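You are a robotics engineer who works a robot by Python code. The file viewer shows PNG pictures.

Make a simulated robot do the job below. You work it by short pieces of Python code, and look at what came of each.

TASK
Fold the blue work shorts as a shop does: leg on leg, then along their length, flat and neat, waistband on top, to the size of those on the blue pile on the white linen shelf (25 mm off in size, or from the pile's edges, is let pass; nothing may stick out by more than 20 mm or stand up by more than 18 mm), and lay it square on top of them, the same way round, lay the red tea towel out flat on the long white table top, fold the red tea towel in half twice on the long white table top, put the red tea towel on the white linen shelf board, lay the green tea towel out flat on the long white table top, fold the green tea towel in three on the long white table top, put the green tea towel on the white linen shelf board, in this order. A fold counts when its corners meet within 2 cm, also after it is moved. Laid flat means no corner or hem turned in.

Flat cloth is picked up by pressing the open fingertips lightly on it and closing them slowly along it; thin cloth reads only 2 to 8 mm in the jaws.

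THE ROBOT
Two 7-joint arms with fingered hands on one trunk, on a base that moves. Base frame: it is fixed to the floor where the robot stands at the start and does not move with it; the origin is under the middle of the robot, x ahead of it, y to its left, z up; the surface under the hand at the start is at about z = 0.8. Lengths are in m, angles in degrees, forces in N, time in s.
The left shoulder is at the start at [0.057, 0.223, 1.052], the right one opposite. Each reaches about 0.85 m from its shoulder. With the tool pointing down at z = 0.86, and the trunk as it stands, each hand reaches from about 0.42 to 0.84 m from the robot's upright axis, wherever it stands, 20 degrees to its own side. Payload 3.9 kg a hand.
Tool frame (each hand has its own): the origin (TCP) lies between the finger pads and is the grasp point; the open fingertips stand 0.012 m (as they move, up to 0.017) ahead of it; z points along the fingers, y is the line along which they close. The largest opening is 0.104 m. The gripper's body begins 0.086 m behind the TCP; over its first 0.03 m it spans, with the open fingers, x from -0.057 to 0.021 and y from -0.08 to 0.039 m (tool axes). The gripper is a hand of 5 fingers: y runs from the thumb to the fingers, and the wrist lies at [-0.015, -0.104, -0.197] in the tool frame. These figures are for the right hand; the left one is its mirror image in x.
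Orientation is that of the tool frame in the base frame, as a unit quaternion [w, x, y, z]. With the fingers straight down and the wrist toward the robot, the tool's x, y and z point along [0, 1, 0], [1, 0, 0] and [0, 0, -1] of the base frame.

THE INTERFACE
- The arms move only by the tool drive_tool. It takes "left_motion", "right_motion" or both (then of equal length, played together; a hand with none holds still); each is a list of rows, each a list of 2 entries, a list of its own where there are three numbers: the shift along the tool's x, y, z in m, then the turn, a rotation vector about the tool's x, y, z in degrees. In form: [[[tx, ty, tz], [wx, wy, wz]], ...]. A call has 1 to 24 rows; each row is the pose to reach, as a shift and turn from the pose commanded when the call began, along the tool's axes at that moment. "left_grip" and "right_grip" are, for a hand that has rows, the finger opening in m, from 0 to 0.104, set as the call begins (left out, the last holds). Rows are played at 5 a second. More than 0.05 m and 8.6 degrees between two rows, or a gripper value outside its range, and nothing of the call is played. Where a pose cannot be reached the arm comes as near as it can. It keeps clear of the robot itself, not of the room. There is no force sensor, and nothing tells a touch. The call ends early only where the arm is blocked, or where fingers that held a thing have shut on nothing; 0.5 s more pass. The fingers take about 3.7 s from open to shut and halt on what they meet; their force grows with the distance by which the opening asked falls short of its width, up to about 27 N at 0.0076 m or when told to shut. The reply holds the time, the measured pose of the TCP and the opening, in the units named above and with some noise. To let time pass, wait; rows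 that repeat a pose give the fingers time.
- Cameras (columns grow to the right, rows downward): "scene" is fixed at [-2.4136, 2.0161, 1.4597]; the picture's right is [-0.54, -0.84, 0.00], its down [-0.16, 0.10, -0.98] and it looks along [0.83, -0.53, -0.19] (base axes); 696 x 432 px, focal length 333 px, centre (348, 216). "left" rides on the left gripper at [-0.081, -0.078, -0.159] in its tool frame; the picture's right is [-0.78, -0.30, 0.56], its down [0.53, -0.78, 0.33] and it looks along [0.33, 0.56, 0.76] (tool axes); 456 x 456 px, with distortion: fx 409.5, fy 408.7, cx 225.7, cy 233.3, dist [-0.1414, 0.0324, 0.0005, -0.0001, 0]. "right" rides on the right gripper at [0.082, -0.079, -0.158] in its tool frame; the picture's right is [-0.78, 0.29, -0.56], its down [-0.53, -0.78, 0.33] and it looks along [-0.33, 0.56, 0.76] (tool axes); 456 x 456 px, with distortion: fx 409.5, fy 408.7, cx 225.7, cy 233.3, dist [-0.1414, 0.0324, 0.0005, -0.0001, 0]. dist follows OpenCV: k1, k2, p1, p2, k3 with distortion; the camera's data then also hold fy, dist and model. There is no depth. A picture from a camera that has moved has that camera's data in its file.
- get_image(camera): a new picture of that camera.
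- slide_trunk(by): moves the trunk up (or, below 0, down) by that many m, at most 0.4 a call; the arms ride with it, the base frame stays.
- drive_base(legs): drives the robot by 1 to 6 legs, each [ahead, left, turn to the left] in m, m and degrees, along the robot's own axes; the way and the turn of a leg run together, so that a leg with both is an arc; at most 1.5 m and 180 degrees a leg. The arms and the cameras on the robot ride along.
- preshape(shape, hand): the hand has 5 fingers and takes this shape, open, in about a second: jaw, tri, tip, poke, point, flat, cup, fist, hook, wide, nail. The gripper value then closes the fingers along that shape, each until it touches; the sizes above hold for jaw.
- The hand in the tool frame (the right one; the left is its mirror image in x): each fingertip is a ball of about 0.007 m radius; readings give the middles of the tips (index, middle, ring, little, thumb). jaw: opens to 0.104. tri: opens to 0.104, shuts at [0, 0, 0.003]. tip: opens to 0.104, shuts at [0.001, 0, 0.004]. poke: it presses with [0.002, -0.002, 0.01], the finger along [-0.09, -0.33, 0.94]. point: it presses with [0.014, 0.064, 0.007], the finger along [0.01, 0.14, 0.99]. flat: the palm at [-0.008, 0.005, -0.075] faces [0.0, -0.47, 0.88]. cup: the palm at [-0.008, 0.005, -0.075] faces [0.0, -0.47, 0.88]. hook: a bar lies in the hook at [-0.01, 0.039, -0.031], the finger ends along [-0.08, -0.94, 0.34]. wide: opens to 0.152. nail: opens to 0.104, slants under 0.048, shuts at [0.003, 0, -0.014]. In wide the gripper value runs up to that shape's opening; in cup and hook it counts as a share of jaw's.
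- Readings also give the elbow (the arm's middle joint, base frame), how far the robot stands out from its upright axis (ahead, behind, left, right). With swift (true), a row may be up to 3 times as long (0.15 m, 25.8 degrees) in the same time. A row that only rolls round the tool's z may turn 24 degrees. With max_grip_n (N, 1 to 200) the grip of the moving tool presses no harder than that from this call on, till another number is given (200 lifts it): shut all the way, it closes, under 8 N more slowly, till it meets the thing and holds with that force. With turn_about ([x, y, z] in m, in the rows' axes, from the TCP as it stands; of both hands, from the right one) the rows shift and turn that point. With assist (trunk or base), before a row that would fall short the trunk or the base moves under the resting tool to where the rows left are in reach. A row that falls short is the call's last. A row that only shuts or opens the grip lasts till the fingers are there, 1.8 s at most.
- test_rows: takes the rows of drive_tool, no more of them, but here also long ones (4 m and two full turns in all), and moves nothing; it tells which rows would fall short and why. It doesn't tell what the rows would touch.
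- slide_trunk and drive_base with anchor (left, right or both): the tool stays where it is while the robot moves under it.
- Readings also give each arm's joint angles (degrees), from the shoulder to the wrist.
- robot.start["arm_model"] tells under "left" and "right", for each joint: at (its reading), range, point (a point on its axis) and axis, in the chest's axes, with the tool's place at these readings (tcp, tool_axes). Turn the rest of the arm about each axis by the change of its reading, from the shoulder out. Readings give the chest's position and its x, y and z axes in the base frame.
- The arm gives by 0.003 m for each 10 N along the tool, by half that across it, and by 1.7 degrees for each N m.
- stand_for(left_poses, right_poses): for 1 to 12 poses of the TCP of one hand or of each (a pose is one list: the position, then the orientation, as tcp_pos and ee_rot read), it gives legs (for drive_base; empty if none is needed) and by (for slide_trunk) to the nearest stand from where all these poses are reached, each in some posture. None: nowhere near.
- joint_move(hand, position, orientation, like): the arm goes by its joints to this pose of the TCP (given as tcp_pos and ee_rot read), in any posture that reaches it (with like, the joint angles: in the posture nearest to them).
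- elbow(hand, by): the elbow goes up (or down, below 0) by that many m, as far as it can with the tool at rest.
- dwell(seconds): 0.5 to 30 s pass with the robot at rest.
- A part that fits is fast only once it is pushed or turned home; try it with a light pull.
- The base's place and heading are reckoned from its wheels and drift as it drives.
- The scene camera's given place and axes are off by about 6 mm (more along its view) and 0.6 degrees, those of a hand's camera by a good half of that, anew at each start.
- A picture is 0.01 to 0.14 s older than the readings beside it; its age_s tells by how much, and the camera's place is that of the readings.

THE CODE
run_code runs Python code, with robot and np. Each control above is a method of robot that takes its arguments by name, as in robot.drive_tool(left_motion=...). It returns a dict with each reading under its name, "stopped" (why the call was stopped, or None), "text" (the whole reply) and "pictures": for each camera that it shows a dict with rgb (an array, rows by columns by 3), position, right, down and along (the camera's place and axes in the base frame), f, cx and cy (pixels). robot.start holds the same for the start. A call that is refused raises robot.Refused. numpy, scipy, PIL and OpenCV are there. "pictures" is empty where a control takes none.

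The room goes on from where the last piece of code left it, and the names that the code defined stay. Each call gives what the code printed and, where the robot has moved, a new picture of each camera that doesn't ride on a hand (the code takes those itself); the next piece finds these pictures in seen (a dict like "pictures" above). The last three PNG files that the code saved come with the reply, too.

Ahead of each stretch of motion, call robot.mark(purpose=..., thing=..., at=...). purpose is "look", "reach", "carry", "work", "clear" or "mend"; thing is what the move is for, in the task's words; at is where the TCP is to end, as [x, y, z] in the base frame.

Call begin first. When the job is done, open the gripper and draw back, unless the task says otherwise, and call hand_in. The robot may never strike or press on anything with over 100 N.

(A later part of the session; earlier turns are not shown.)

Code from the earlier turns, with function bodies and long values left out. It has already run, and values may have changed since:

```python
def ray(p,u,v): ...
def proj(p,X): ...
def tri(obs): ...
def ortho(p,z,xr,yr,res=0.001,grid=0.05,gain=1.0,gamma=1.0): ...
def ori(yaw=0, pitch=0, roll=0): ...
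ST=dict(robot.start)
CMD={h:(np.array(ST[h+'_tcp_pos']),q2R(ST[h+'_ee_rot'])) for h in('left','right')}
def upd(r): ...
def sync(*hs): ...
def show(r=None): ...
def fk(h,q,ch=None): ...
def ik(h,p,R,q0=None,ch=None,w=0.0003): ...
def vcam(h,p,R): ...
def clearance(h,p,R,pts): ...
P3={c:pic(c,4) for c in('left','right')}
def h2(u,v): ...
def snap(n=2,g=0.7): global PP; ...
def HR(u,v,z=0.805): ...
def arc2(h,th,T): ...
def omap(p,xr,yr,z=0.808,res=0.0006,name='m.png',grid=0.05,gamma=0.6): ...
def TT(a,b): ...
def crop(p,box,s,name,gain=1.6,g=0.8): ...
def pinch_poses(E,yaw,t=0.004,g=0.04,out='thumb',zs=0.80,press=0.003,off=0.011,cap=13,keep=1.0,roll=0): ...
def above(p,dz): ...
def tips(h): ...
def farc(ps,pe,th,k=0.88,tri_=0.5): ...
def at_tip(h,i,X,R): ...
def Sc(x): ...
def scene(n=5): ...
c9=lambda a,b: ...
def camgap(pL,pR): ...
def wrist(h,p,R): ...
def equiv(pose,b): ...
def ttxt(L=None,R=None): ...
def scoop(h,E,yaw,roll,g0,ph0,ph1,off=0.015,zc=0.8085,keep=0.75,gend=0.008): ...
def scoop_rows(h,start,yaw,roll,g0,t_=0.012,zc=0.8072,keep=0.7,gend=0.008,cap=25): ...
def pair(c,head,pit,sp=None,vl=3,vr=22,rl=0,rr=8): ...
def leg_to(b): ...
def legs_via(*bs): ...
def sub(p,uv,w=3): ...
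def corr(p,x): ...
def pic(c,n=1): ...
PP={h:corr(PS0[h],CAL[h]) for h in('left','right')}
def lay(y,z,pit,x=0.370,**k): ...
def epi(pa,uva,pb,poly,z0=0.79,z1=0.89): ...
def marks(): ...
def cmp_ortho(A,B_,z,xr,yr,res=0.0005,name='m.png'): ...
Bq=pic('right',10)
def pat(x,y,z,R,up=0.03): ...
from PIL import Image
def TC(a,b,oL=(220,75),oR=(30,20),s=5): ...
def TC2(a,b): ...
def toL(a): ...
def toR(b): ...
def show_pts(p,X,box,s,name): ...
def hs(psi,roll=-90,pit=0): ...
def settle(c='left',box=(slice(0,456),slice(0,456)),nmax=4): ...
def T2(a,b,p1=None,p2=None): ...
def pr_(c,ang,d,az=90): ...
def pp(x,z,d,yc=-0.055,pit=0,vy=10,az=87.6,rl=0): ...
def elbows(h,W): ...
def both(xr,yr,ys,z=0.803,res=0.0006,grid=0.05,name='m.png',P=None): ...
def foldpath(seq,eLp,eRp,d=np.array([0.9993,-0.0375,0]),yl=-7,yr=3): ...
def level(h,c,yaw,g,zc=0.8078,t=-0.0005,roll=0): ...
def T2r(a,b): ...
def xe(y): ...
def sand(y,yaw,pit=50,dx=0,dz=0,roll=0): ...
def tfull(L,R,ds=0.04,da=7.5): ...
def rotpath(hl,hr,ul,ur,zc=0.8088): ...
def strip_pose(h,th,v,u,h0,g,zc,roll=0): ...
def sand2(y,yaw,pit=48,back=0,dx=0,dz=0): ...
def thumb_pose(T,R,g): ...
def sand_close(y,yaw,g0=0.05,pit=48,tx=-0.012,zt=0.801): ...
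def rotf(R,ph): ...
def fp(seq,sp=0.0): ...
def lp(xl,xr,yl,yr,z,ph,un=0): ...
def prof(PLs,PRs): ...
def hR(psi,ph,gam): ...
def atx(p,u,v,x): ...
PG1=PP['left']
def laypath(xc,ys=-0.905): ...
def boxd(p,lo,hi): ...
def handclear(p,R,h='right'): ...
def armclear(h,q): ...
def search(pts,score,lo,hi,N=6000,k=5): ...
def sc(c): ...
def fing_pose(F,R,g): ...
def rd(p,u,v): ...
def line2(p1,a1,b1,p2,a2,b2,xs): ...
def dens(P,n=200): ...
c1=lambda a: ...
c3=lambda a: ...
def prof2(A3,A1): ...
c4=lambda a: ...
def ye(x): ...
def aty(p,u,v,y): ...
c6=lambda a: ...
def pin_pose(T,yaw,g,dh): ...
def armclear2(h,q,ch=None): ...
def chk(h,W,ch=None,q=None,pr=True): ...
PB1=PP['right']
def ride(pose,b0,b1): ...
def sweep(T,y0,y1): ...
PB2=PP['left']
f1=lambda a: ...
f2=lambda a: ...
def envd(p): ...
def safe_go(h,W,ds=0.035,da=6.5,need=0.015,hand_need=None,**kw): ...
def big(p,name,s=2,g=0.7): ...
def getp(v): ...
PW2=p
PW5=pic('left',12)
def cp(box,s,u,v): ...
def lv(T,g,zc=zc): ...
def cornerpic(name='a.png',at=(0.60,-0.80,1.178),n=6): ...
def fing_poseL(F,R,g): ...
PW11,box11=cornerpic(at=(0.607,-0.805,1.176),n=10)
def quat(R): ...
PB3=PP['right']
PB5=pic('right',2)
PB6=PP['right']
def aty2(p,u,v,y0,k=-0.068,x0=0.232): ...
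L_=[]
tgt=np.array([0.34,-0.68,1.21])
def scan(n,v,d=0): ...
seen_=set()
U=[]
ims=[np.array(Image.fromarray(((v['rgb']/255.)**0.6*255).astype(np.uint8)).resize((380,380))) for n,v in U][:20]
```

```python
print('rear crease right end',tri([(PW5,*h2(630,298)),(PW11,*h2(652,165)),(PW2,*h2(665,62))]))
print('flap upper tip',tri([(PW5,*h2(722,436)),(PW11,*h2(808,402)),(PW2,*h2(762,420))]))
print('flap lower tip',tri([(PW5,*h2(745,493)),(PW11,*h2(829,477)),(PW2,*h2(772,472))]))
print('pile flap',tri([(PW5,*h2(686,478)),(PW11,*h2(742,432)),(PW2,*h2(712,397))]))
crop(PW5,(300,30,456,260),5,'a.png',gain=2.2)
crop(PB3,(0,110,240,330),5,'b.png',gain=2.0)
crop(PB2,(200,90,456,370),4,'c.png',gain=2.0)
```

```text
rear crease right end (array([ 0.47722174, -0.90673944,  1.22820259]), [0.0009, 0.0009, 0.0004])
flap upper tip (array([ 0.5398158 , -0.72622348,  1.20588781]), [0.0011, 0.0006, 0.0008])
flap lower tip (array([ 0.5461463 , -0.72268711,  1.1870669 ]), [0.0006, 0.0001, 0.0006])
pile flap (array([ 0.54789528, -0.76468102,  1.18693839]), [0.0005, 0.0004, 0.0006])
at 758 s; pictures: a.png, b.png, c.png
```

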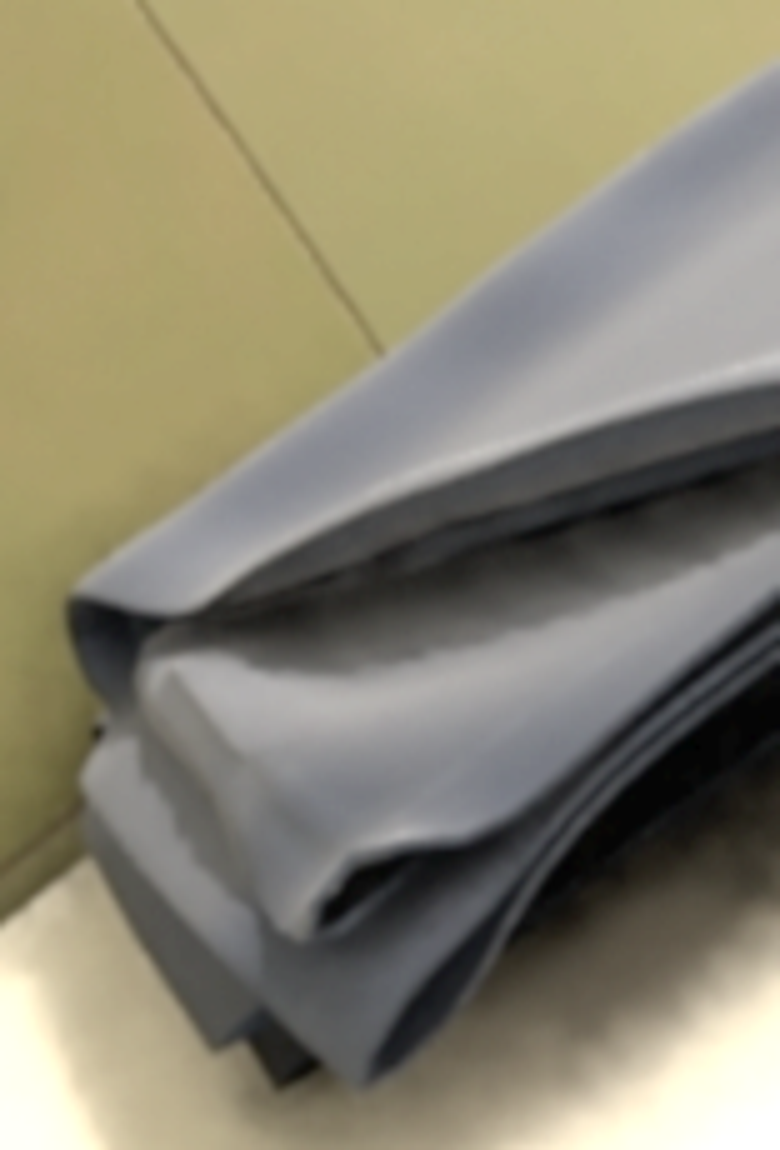

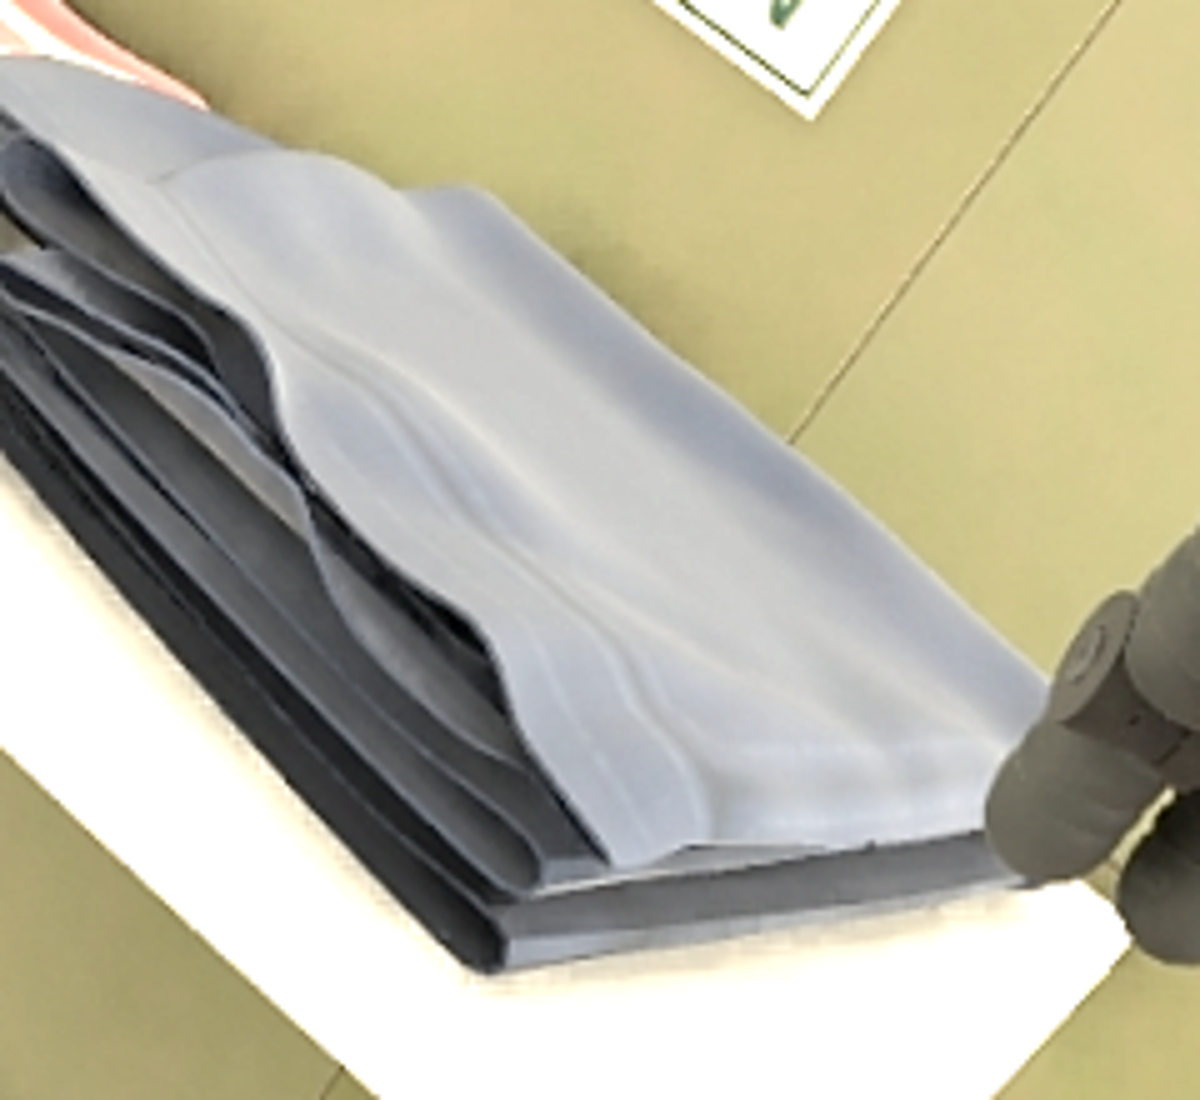

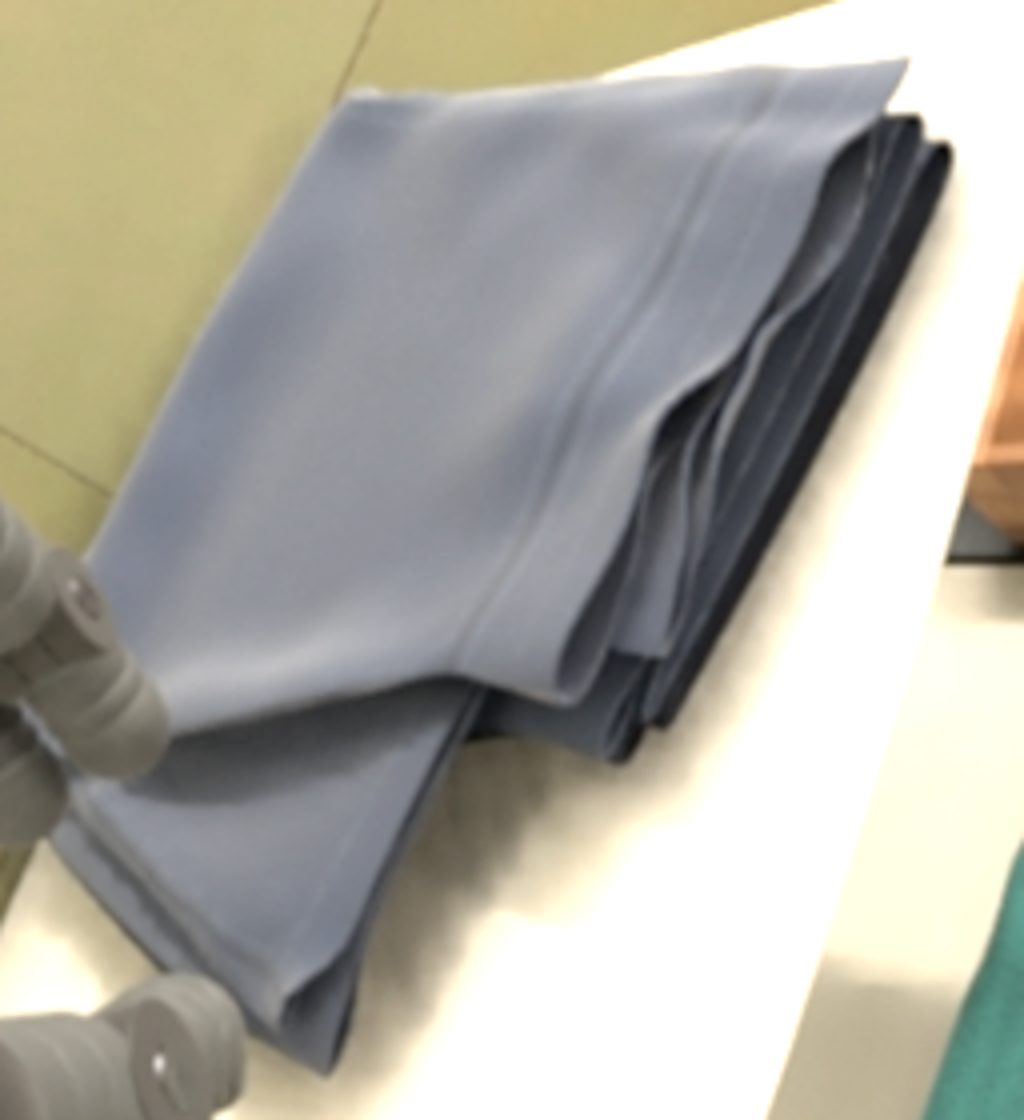

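```python
a=ortho(P3['right'],1.192,(0.16,0.62),(-1.0,-0.58),0.0005,0.05,gamma=0.5)
b=ortho(PB1,1.215,(0.16,0.62),(-1.0,-0.58),0.0005,0.05,gamma=0.5)
print(type(a))
a=np.array(a);b=np.array(b);Image.fromarray(np.concatenate([a,b],1)).save('a.png')
Image.fromarray(big(Bq,'',g=0.55)).save('b.png')
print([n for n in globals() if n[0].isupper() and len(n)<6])
```

```text
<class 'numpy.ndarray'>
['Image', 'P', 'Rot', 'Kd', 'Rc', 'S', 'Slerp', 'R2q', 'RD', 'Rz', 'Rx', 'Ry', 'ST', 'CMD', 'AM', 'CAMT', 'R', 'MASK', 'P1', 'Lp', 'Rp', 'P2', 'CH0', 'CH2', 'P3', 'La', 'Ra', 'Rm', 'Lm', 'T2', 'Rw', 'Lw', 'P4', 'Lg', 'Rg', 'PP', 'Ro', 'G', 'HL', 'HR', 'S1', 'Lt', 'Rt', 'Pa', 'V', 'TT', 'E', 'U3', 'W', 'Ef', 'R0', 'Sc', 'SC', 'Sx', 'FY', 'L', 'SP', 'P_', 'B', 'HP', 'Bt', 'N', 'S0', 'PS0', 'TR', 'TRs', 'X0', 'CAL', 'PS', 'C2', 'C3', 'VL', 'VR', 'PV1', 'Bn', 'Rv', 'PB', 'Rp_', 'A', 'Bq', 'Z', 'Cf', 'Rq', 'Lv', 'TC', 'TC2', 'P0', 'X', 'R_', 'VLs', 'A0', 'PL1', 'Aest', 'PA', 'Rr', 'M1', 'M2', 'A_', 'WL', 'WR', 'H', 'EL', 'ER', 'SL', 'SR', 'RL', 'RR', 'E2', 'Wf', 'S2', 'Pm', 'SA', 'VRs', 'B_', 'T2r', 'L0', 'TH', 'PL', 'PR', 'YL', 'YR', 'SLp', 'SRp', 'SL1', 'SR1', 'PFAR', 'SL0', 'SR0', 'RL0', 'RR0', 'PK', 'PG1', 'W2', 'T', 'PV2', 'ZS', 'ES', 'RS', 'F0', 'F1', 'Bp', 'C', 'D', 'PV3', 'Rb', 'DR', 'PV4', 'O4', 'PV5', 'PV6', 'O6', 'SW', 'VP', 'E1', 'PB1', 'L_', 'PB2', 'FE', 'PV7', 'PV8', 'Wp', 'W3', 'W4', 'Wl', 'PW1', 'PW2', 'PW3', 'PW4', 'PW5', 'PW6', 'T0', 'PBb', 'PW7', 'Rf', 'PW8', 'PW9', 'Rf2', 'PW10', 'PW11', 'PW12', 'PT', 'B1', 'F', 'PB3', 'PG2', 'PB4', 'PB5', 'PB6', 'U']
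at 758 s; pictures: a.png, b.png
```

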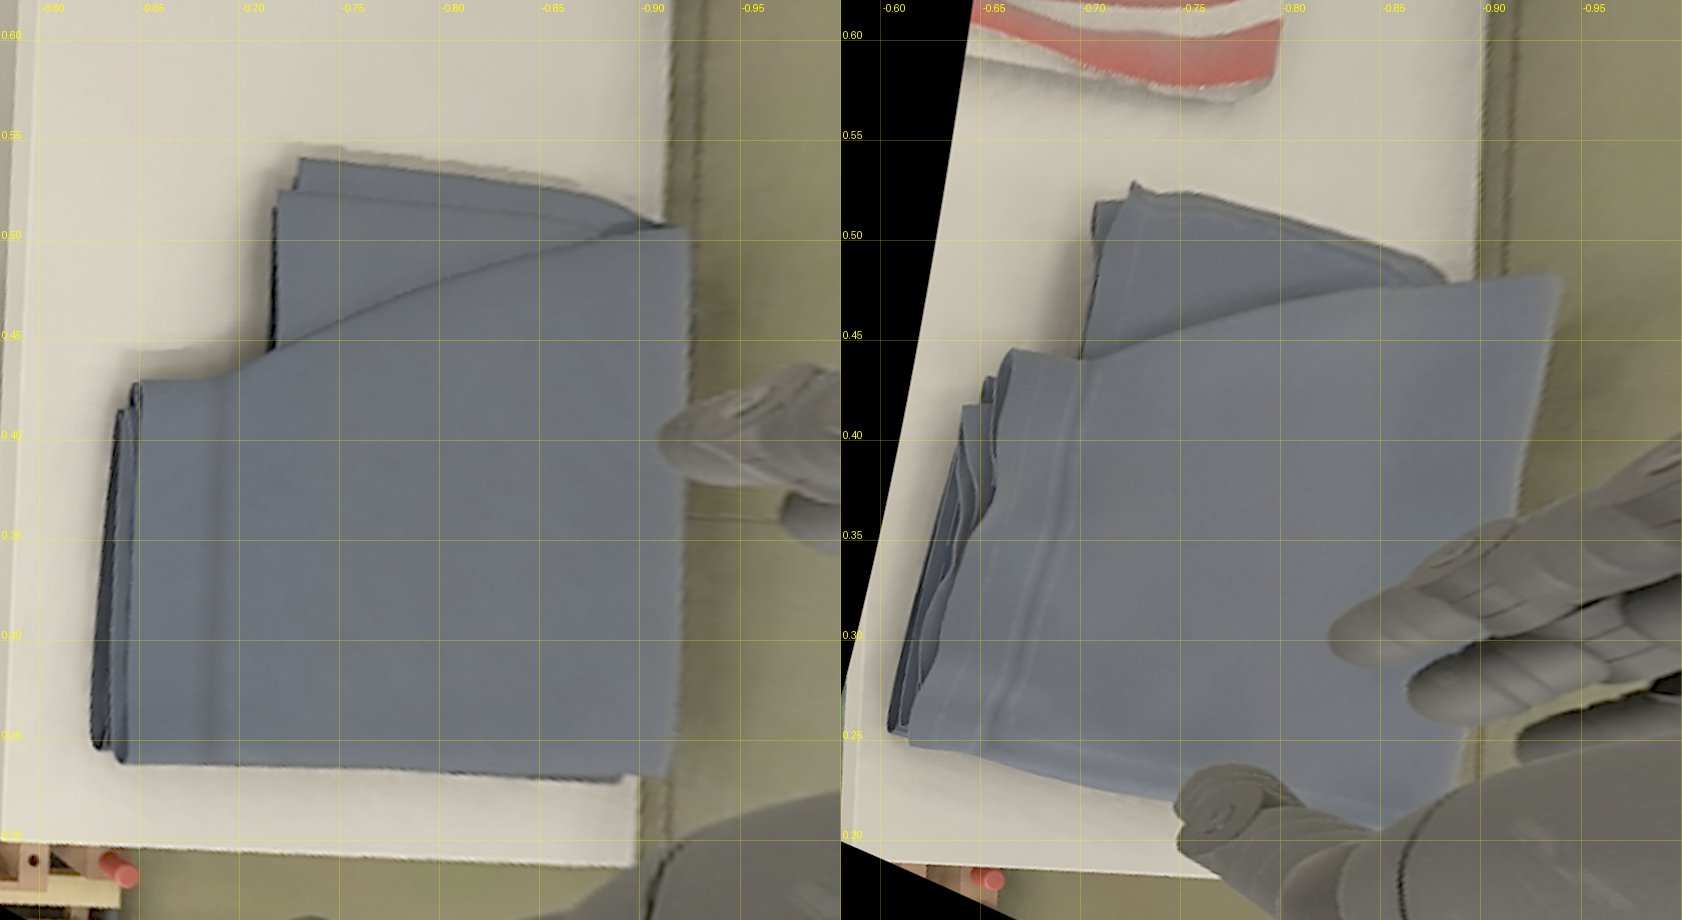

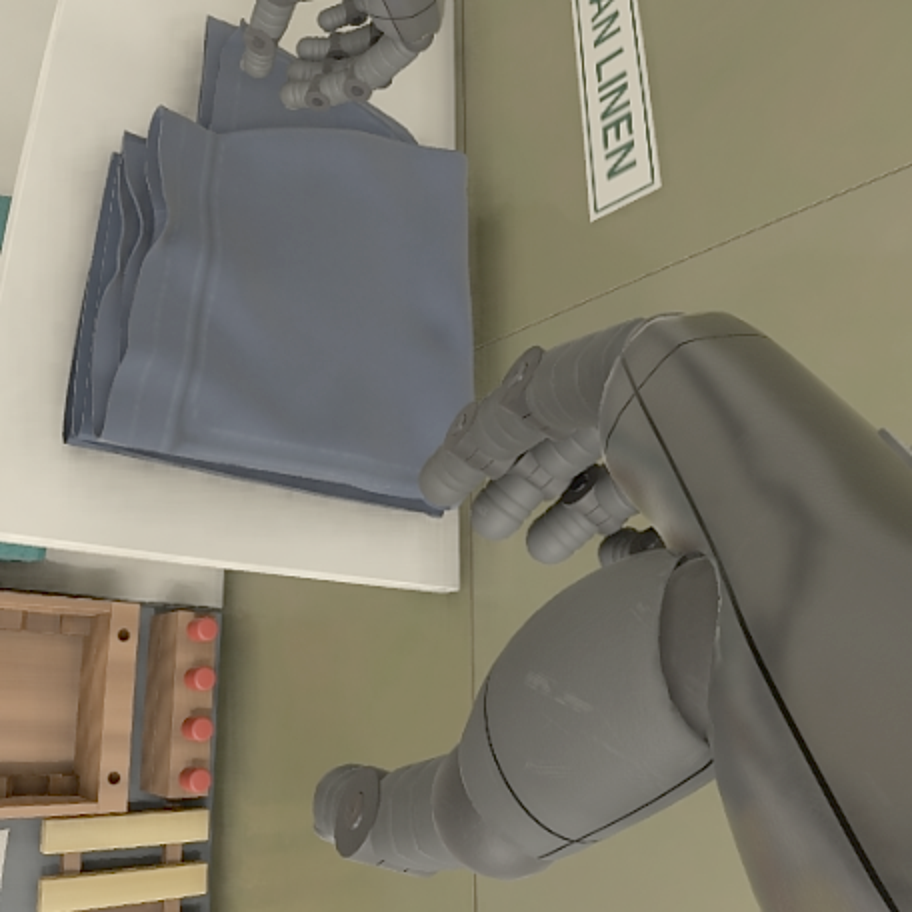

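```python
crop(PB5,(0,0,150,130),8,'a.png',gain=4,g=0.6)
crop(PB5,(140,110,290,240),8,'b.png',gain=4,g=0.6)
for nm,pts,y0 in [('band bottom',[(250,215),(420,345),(700,555),(900,695)],-0.712),('band top',[(420,295),(700,510),(900,650)],-0.712),('third ends',[(225,165),(1010,740)],-0.668),('loop up',[(55,92),(15,110),(50,160)],-0.664),('loop low',[(25,220),(0,250),(45,295)],-0.662)]:
    print(nm,[tuple(aty2(PB5,*cp((0,0),4,*uv),y0)[[0,2]].tolist()) for uv in pts])
```

```text
band bottom [(0.4078, 1.1986), (0.3745, 1.1975), (0.3189, 1.1966), (0.2783, 1.1975)]
band top [(0.379, 1.204), (0.3232, 1.2026), (0.2828, 1.2036)]
third ends [(0.4036, 1.2006), (0.2714, 1.2004)]
loop up [(0.4258, 1.1953), (0.4288, 1.1905), (0.4215, 1.1878)]
loop low [(0.4192, 1.1796), (0.4197, 1.1746), (0.4117, 1.1731)]
at 758 s; pictures: a.png, b.png
```

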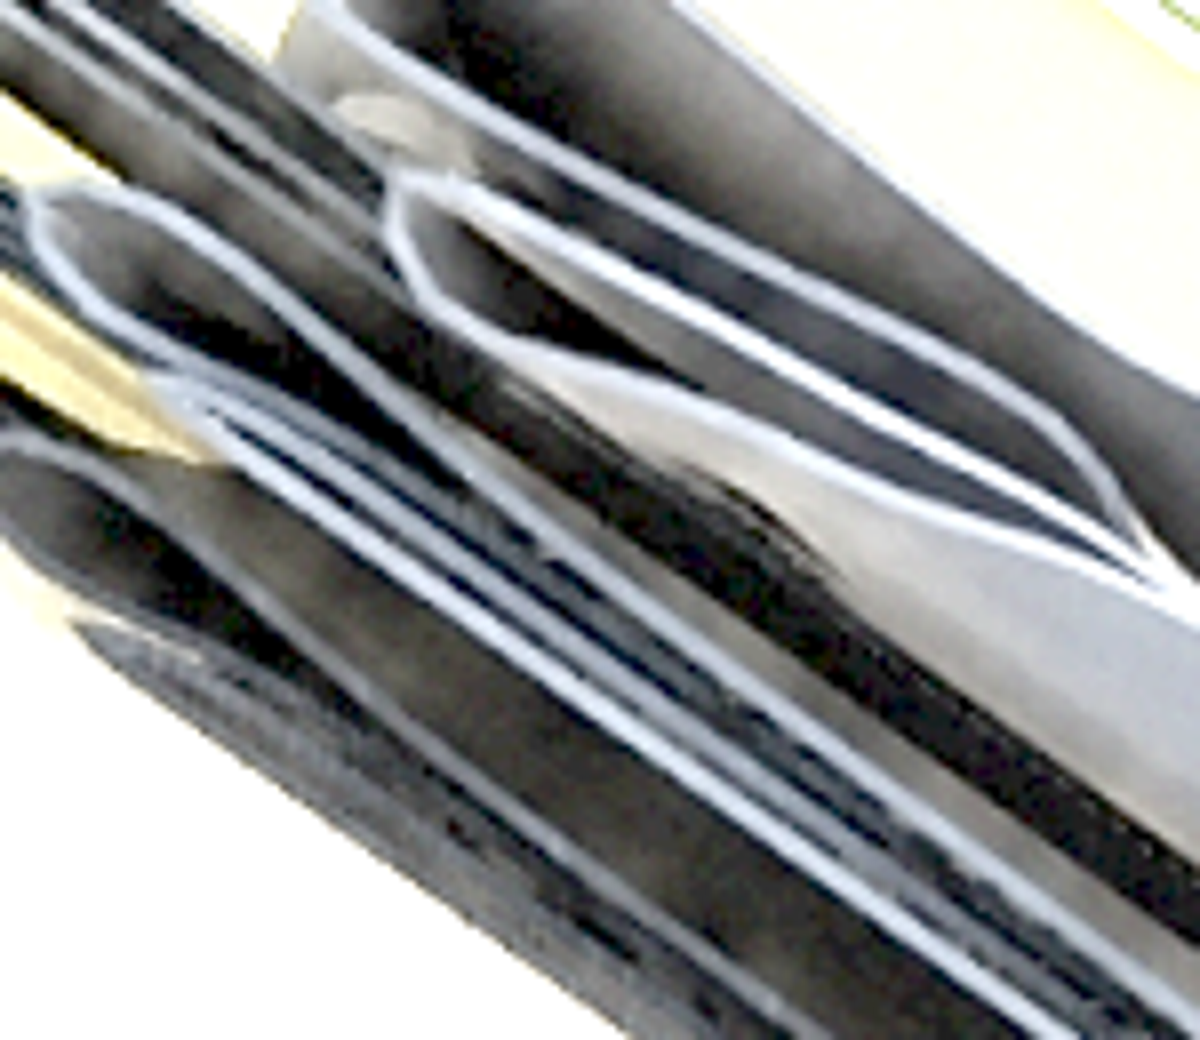

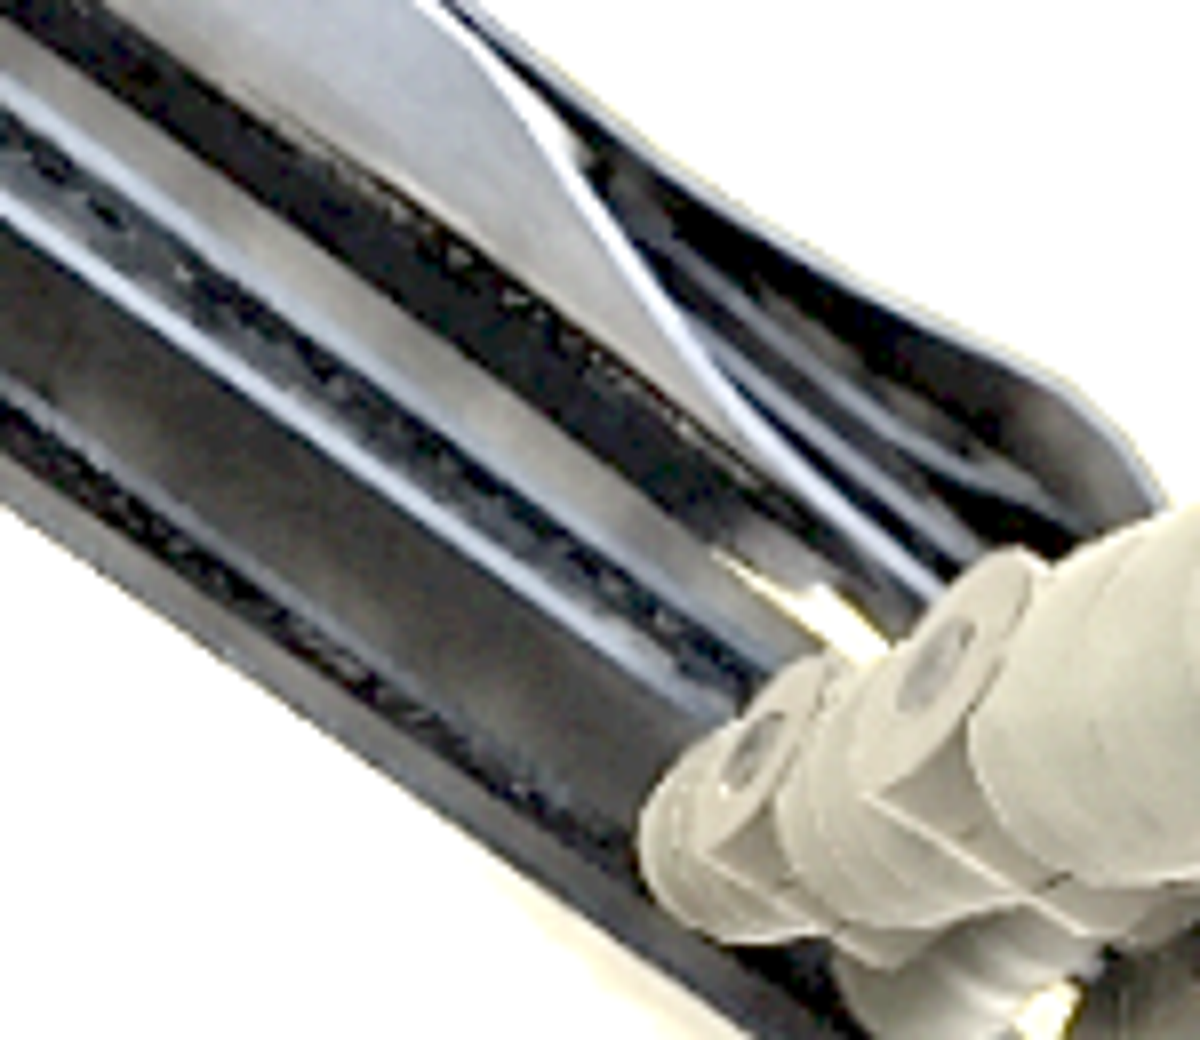

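```python
robot.mark(purpose='reach',thing='green tea towel',at=[0.58,0.38,1.0])
B2=(-0.05,0.17,-2.4)
b0=ST['robot x, y, heading']
for f in (0.25,0.5,0.75,1):
    b=np.array(b0)+(np.array(B2)-b0)*f;print(ride(CMD['right'],b0,b)[0].round(2),ride(CMD['left'],b0,b)[0].round(2))
r=robot.drive_base(legs=[leg_to(B2)]);upd(r);sync('left','right');show()
r=robot.slide_trunk(by=-0.125);upd(r);sync('left','right');show()
snap(3)
```

```text
[ 0.29 -0.4   1.29] [0.49 0.45 1.42]
[ 0.35 -0.29  1.29] [0.41 0.59 1.42]
[ 0.41 -0.17  1.29] [0.32 0.71 1.42]
[ 0.45 -0.04  1.29] [0.22 0.81 1.42]
t 761.2 stop None base [-0.0477, 0.1726, -3.3] chest [-0.0788, 0.1711, 1.2787] trunk [-0.393, -0.002]
  left [0.2255 0.8061 1.418 ] err [0. 0. 0.] 0.0 gap 0.0465 q [152.9, 9.6, 78.9, 86.3, -100.5, -78.3, -80.5]
  right [ 0.4492 -0.0436  1.2907] err [0. 0. 0.] 0.0 gap 0.0405 q [111.2, 36.8, -93.4, 120.6, 35.2, -109.5, 96.0]
t 763.4 stop None base [-0.0477, 0.1726, -3.3] chest [-0.0625, 0.1692, 1.1526] trunk [-0.268, 0.123]
  left [0.225  0.8052 1.2941] err [0. 0. 0.] 0.0 gap 0.0465 q [135.4, 19.5, 55.5, 86.3, -75.6, -105.0, -80.9]
  right [ 0.4491 -0.0447  1.1663] err [0. 0. 0.] 0.0 gap 0.0408 q [108.5, 37.2, -85.0, 123.5, 32.0, -115.2, 91.6]
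at 763 s; pictures: scene, h.png
```

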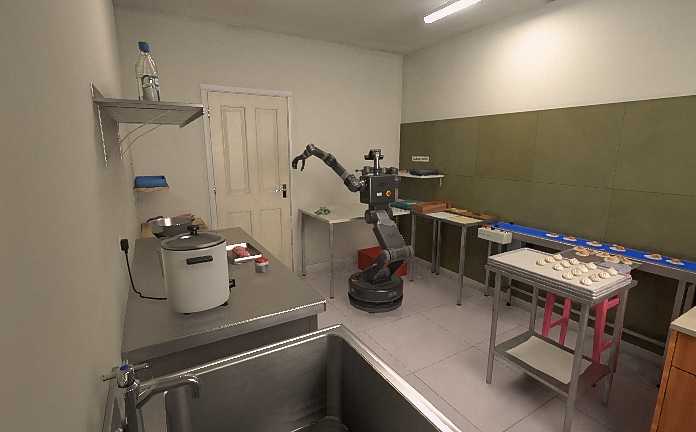

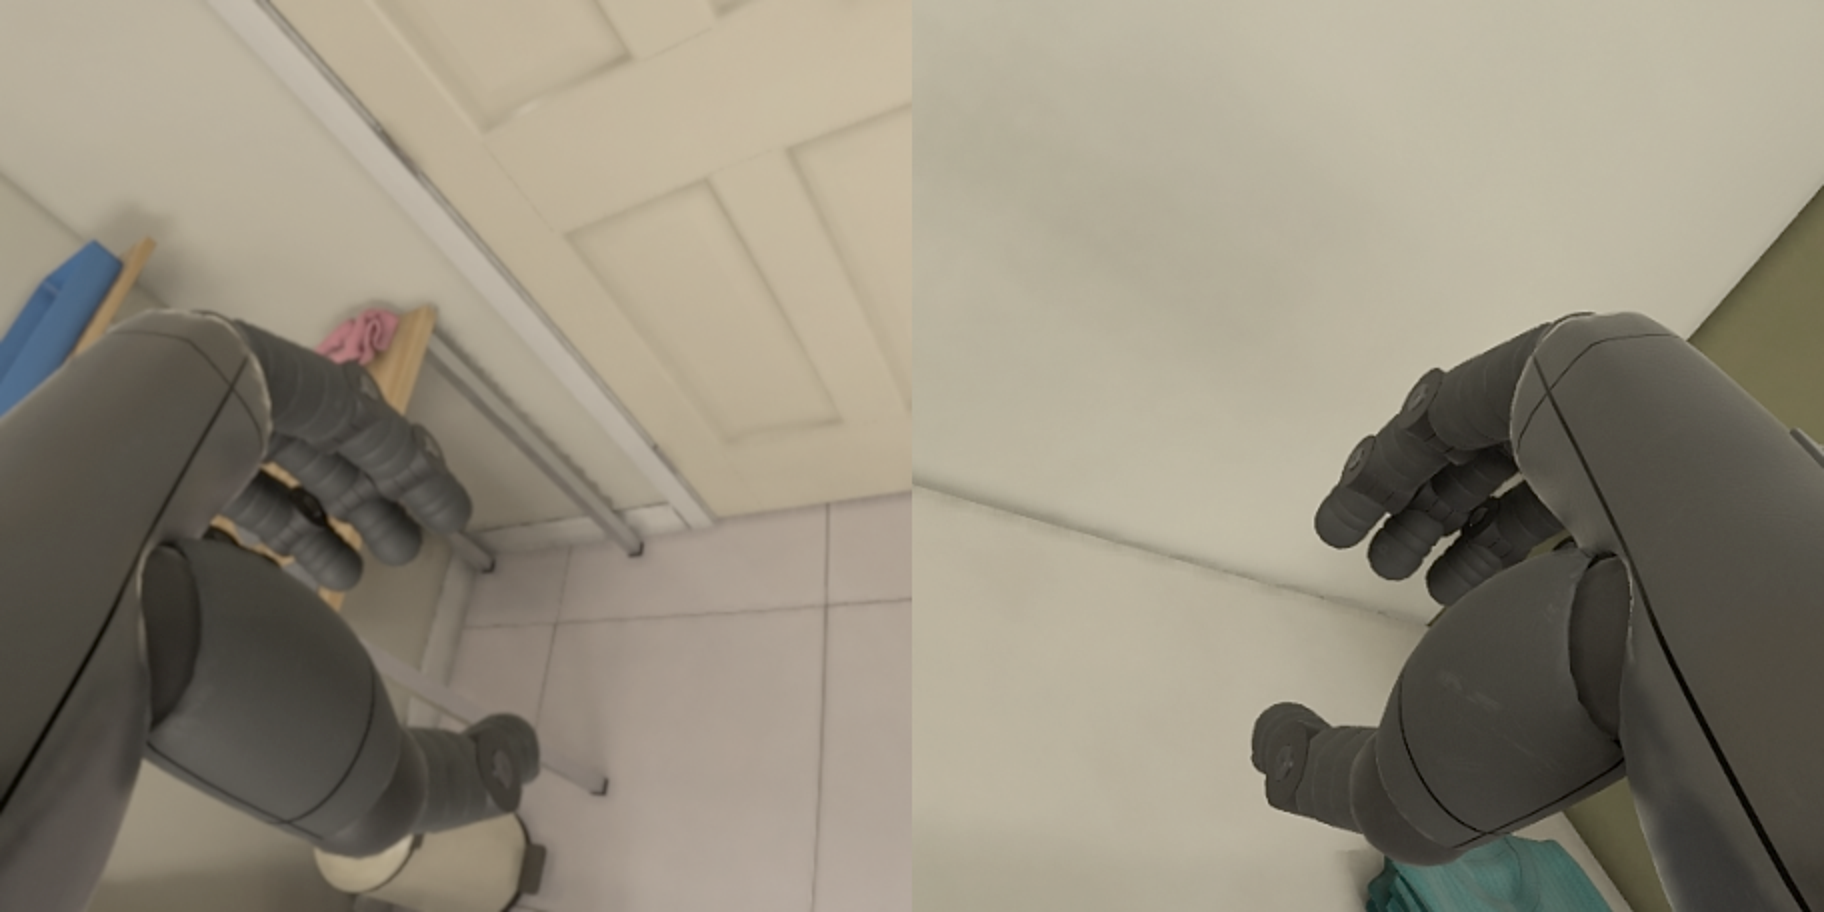

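```python
HP_=np.array([[0.51,0.45,0.81],[0.51,0.33,0.81],[0.70,0.46,0.81],[0.70,0.28,0.81],[0.6,0.38,0.84],[0.62,0.27,0.81]])
for pose in [((0.50,0.47,1.0),(0,0,0)),((0.52,0.49,1.0),(-10,-8,0)),((0.53,0.50,1.02),(-10,-10,0)),((0.55,0.50,1.02),(-15,-12,0))]:
    w=(np.array(pose[0]),ori(*pose[1]));c=vcam('left',*w)
    q,e,ea=ik('left',*w,q0=[80,40,-60,90,60,-60,20])
    print(pose,np.round(c['position'],2),(proj(c,HP_)*2).round().astype(int).tolist(),round(clearance('left',*w,HP_)),q,e,fk('left',q)[2][3].round(2))
```

```text
((0.5, 0.47, 1.0), (0, 0, 0)) [0.42 0.39 1.16] [[736, 656], [1002, 507], [553, 353], [844, 148], [759, 378], [965, 236]] -46 [ 77.  63. -60. 104.  62. -78.  41.] 0.0 [0.16 0.66 1.11]
((0.52, 0.49, 1.0), (-10, -8, 0)) [0.45 0.42 1.17] [[764, 603], [993, 409], [507, 333], [763, 84], [736, 325], [901, 154]] -41 [ 80.  58. -60.  88.  72. -81.  20.] 0.0 [0.19 0.65 1.12]
((0.53, 0.5, 1.02), (-10, -10, 0)) [0.47 0.43 1.19] [[796, 595], [1016, 409], [536, 331], [788, 87], [769, 327], [925, 158]] -53 [ 85.  56. -62.  82.  74. -84.  16.] 0.0 [0.2  0.64 1.13]
((0.55, 0.5, 1.02), (-15, -12, 0)) [0.49 0.43 1.19] [[818, 603], [1019, 398], [526, 356], [759, 90], [768, 336], [905, 154]] -55 [ 86.  51. -62.  72.  75. -85.   6.] 0.0 [0.22 0.62 1.13]
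at 763 s; pictures: none, as the robot has not moved
```

```python
res=[]
rg=np.random.default_rng(1)
for i in range(5000):
    x=rg.uniform([0.45,0.36,1.0,-35,-25,-10],[0.66,0.55,1.12,10,5,10]);R=ori(*x[3:]);cl=clearance('left',x[:3],R,HP_)
    if cl>3:
        d=vcam('left',x[:3],R)['position']-HP_.mean(0);res.append((d[2]/np.linalg.norm(d)-0.9*np.linalg.norm(d)-0.001*np.abs(x[3:]).sum(),x,cl))
res.sort(key=lambda t:-t[0]);print(len(res))
for s,x,cl in res[:6]:
    w=(x[:3],ori(*x[3:]));q,e,ea=ik('left',*w,q0=[80,40,-60,90,60,-60,20]);print(round(s,2),x.round(3).tolist(),round(cl),q,e,vcam('left',*w)['position'].round(2))
```

```text
956
0.61 [0.572, 0.406, 1.022, 8.684, -22.727, 0.503] 11 [ 94.  33. -72.  58.  72. -95.  34.] 0.0 [0.57 0.32 1.2 ]
0.61 [0.54, 0.414, 1.003, 7.62, -20.209, -2.01] 23 [ 89.  42. -70.  74.  72. -93.  41.] 0.0 [0.53 0.34 1.18]
0.61 [0.627, 0.426, 1.027, -0.251, -21.407, -9.537] 12 [ 96.  21. -59.  24.  68. -89.   9.] 0.0 [0.61 0.37 1.21]
0.61 [0.611, 0.4, 1.012, -20.342, -21.732, -4.046] 12 [ 93.  21. -60.  32.  70. -91.  -7.] 0.0 [0.57 0.34 1.19]
0.6 [0.636, 0.38, 1.009, 9.314, -23.291, 3.107] 5 [ 99.   6. -73.   7.  67. -85.  12.] 0.0017 [0.64 0.29 1.18]
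0.6 [0.596, 0.413, 1.037, 5.999, -11.826, -6.658] 5 [ 90.  37. -64.  65.  68. -87.  35.] 0.0 [0.56 0.35 1.22]
at 763 s; pictures: none, as the robot has not moved
```

```python
w=(np.array([0.555,0.41,1.02]),ori(3,-14,-3));q,e,ea=ik('left',*w,q0=[80,40,-60,90,60,-60,20]);print(q,e,clearance('left',*w,HP_))
r=robot.joint_move(hand='left',position=w[0].tolist(),orientation=quat(w[1]),like=q.tolist());upd(r);sync('left');show()
snap(8);PG3=PP['left']
omap(PG3,(0.46,0.76),(0.22,0.54),z=0.815,res=0.0003,name='m.png',grid=0.02)
```

```text
[ 89.  42. -68.  76.  70. -89.  38.] 0.0 0.0
t 769.4 stop None base [-0.0477, 0.1726, -3.3] chest [-0.0611, 0.1685, 1.1531] trunk [-0.268, 0.123]
  left [0.5553 0.4102 1.0197] err [0. 0. 0.] 0.0 gap 0.0465 q [87.7, 42.3, -64.4, 77.1, 68.6, -90.2, 37.3]
  right [ 0.4498 -0.0452  1.1653] err [ 0.0007 -0.0005 -0.001 ] 0.1 gap 0.0408 q [108.4, 37.2, -85.0, 123.7, 32.0, -115.3, 91.7]
at 769 s; pictures: scene, h.png, m.png
```

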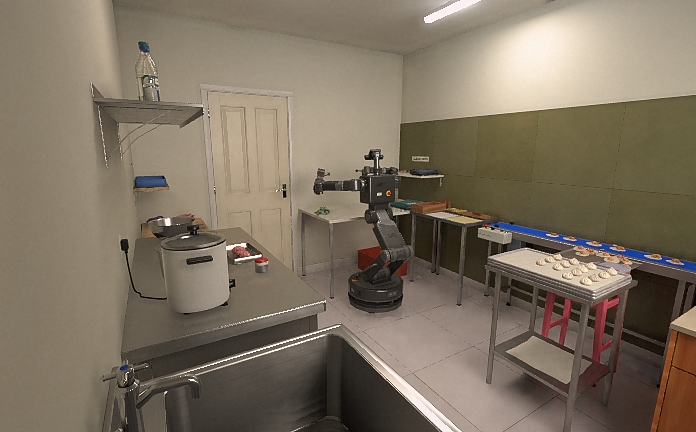

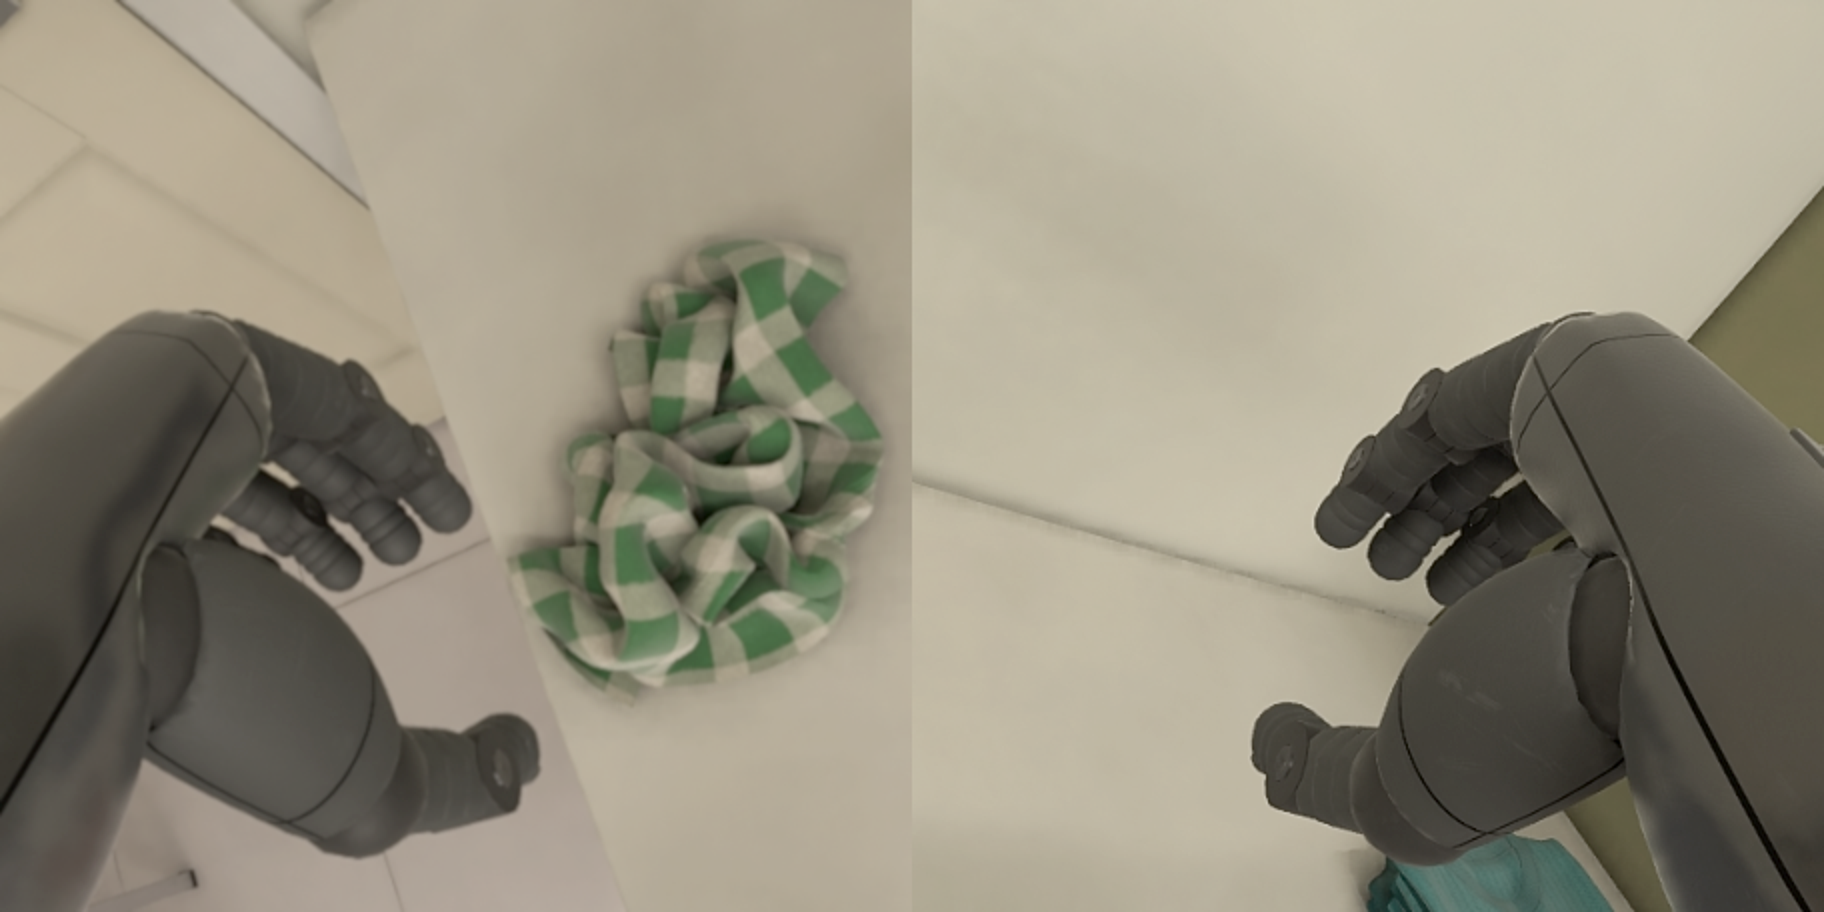

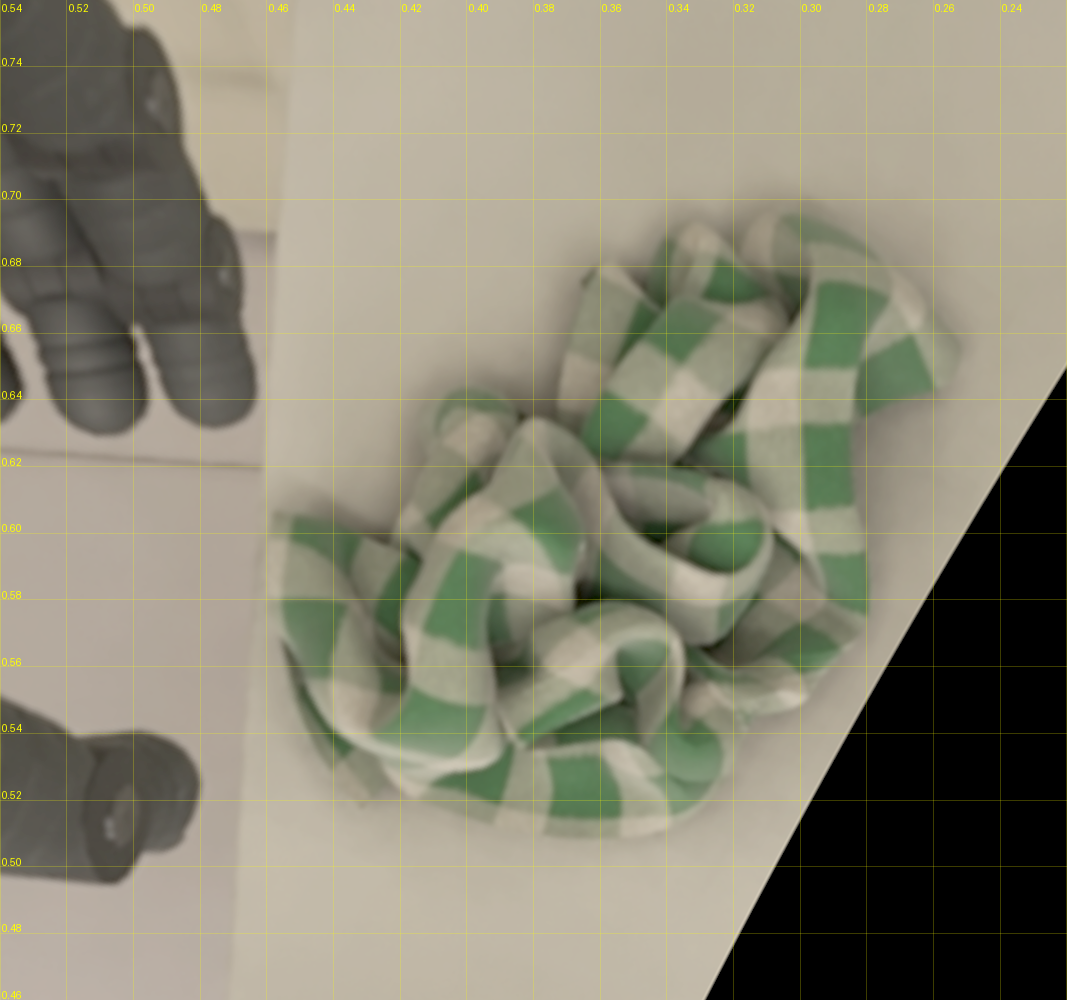

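```python
PG3=pic('left',12)
crop(PG3,(240,240,370,370),8,'a.png',gain=1.7)
crop(PG3,(290,105,450,265),6,'b.png',gain=1.7)
crop(PG1,(295,165,415,285),8,'c.png',gain=1.5)
```

```text
at 769 s; pictures: a.png, b.png, c.png
```

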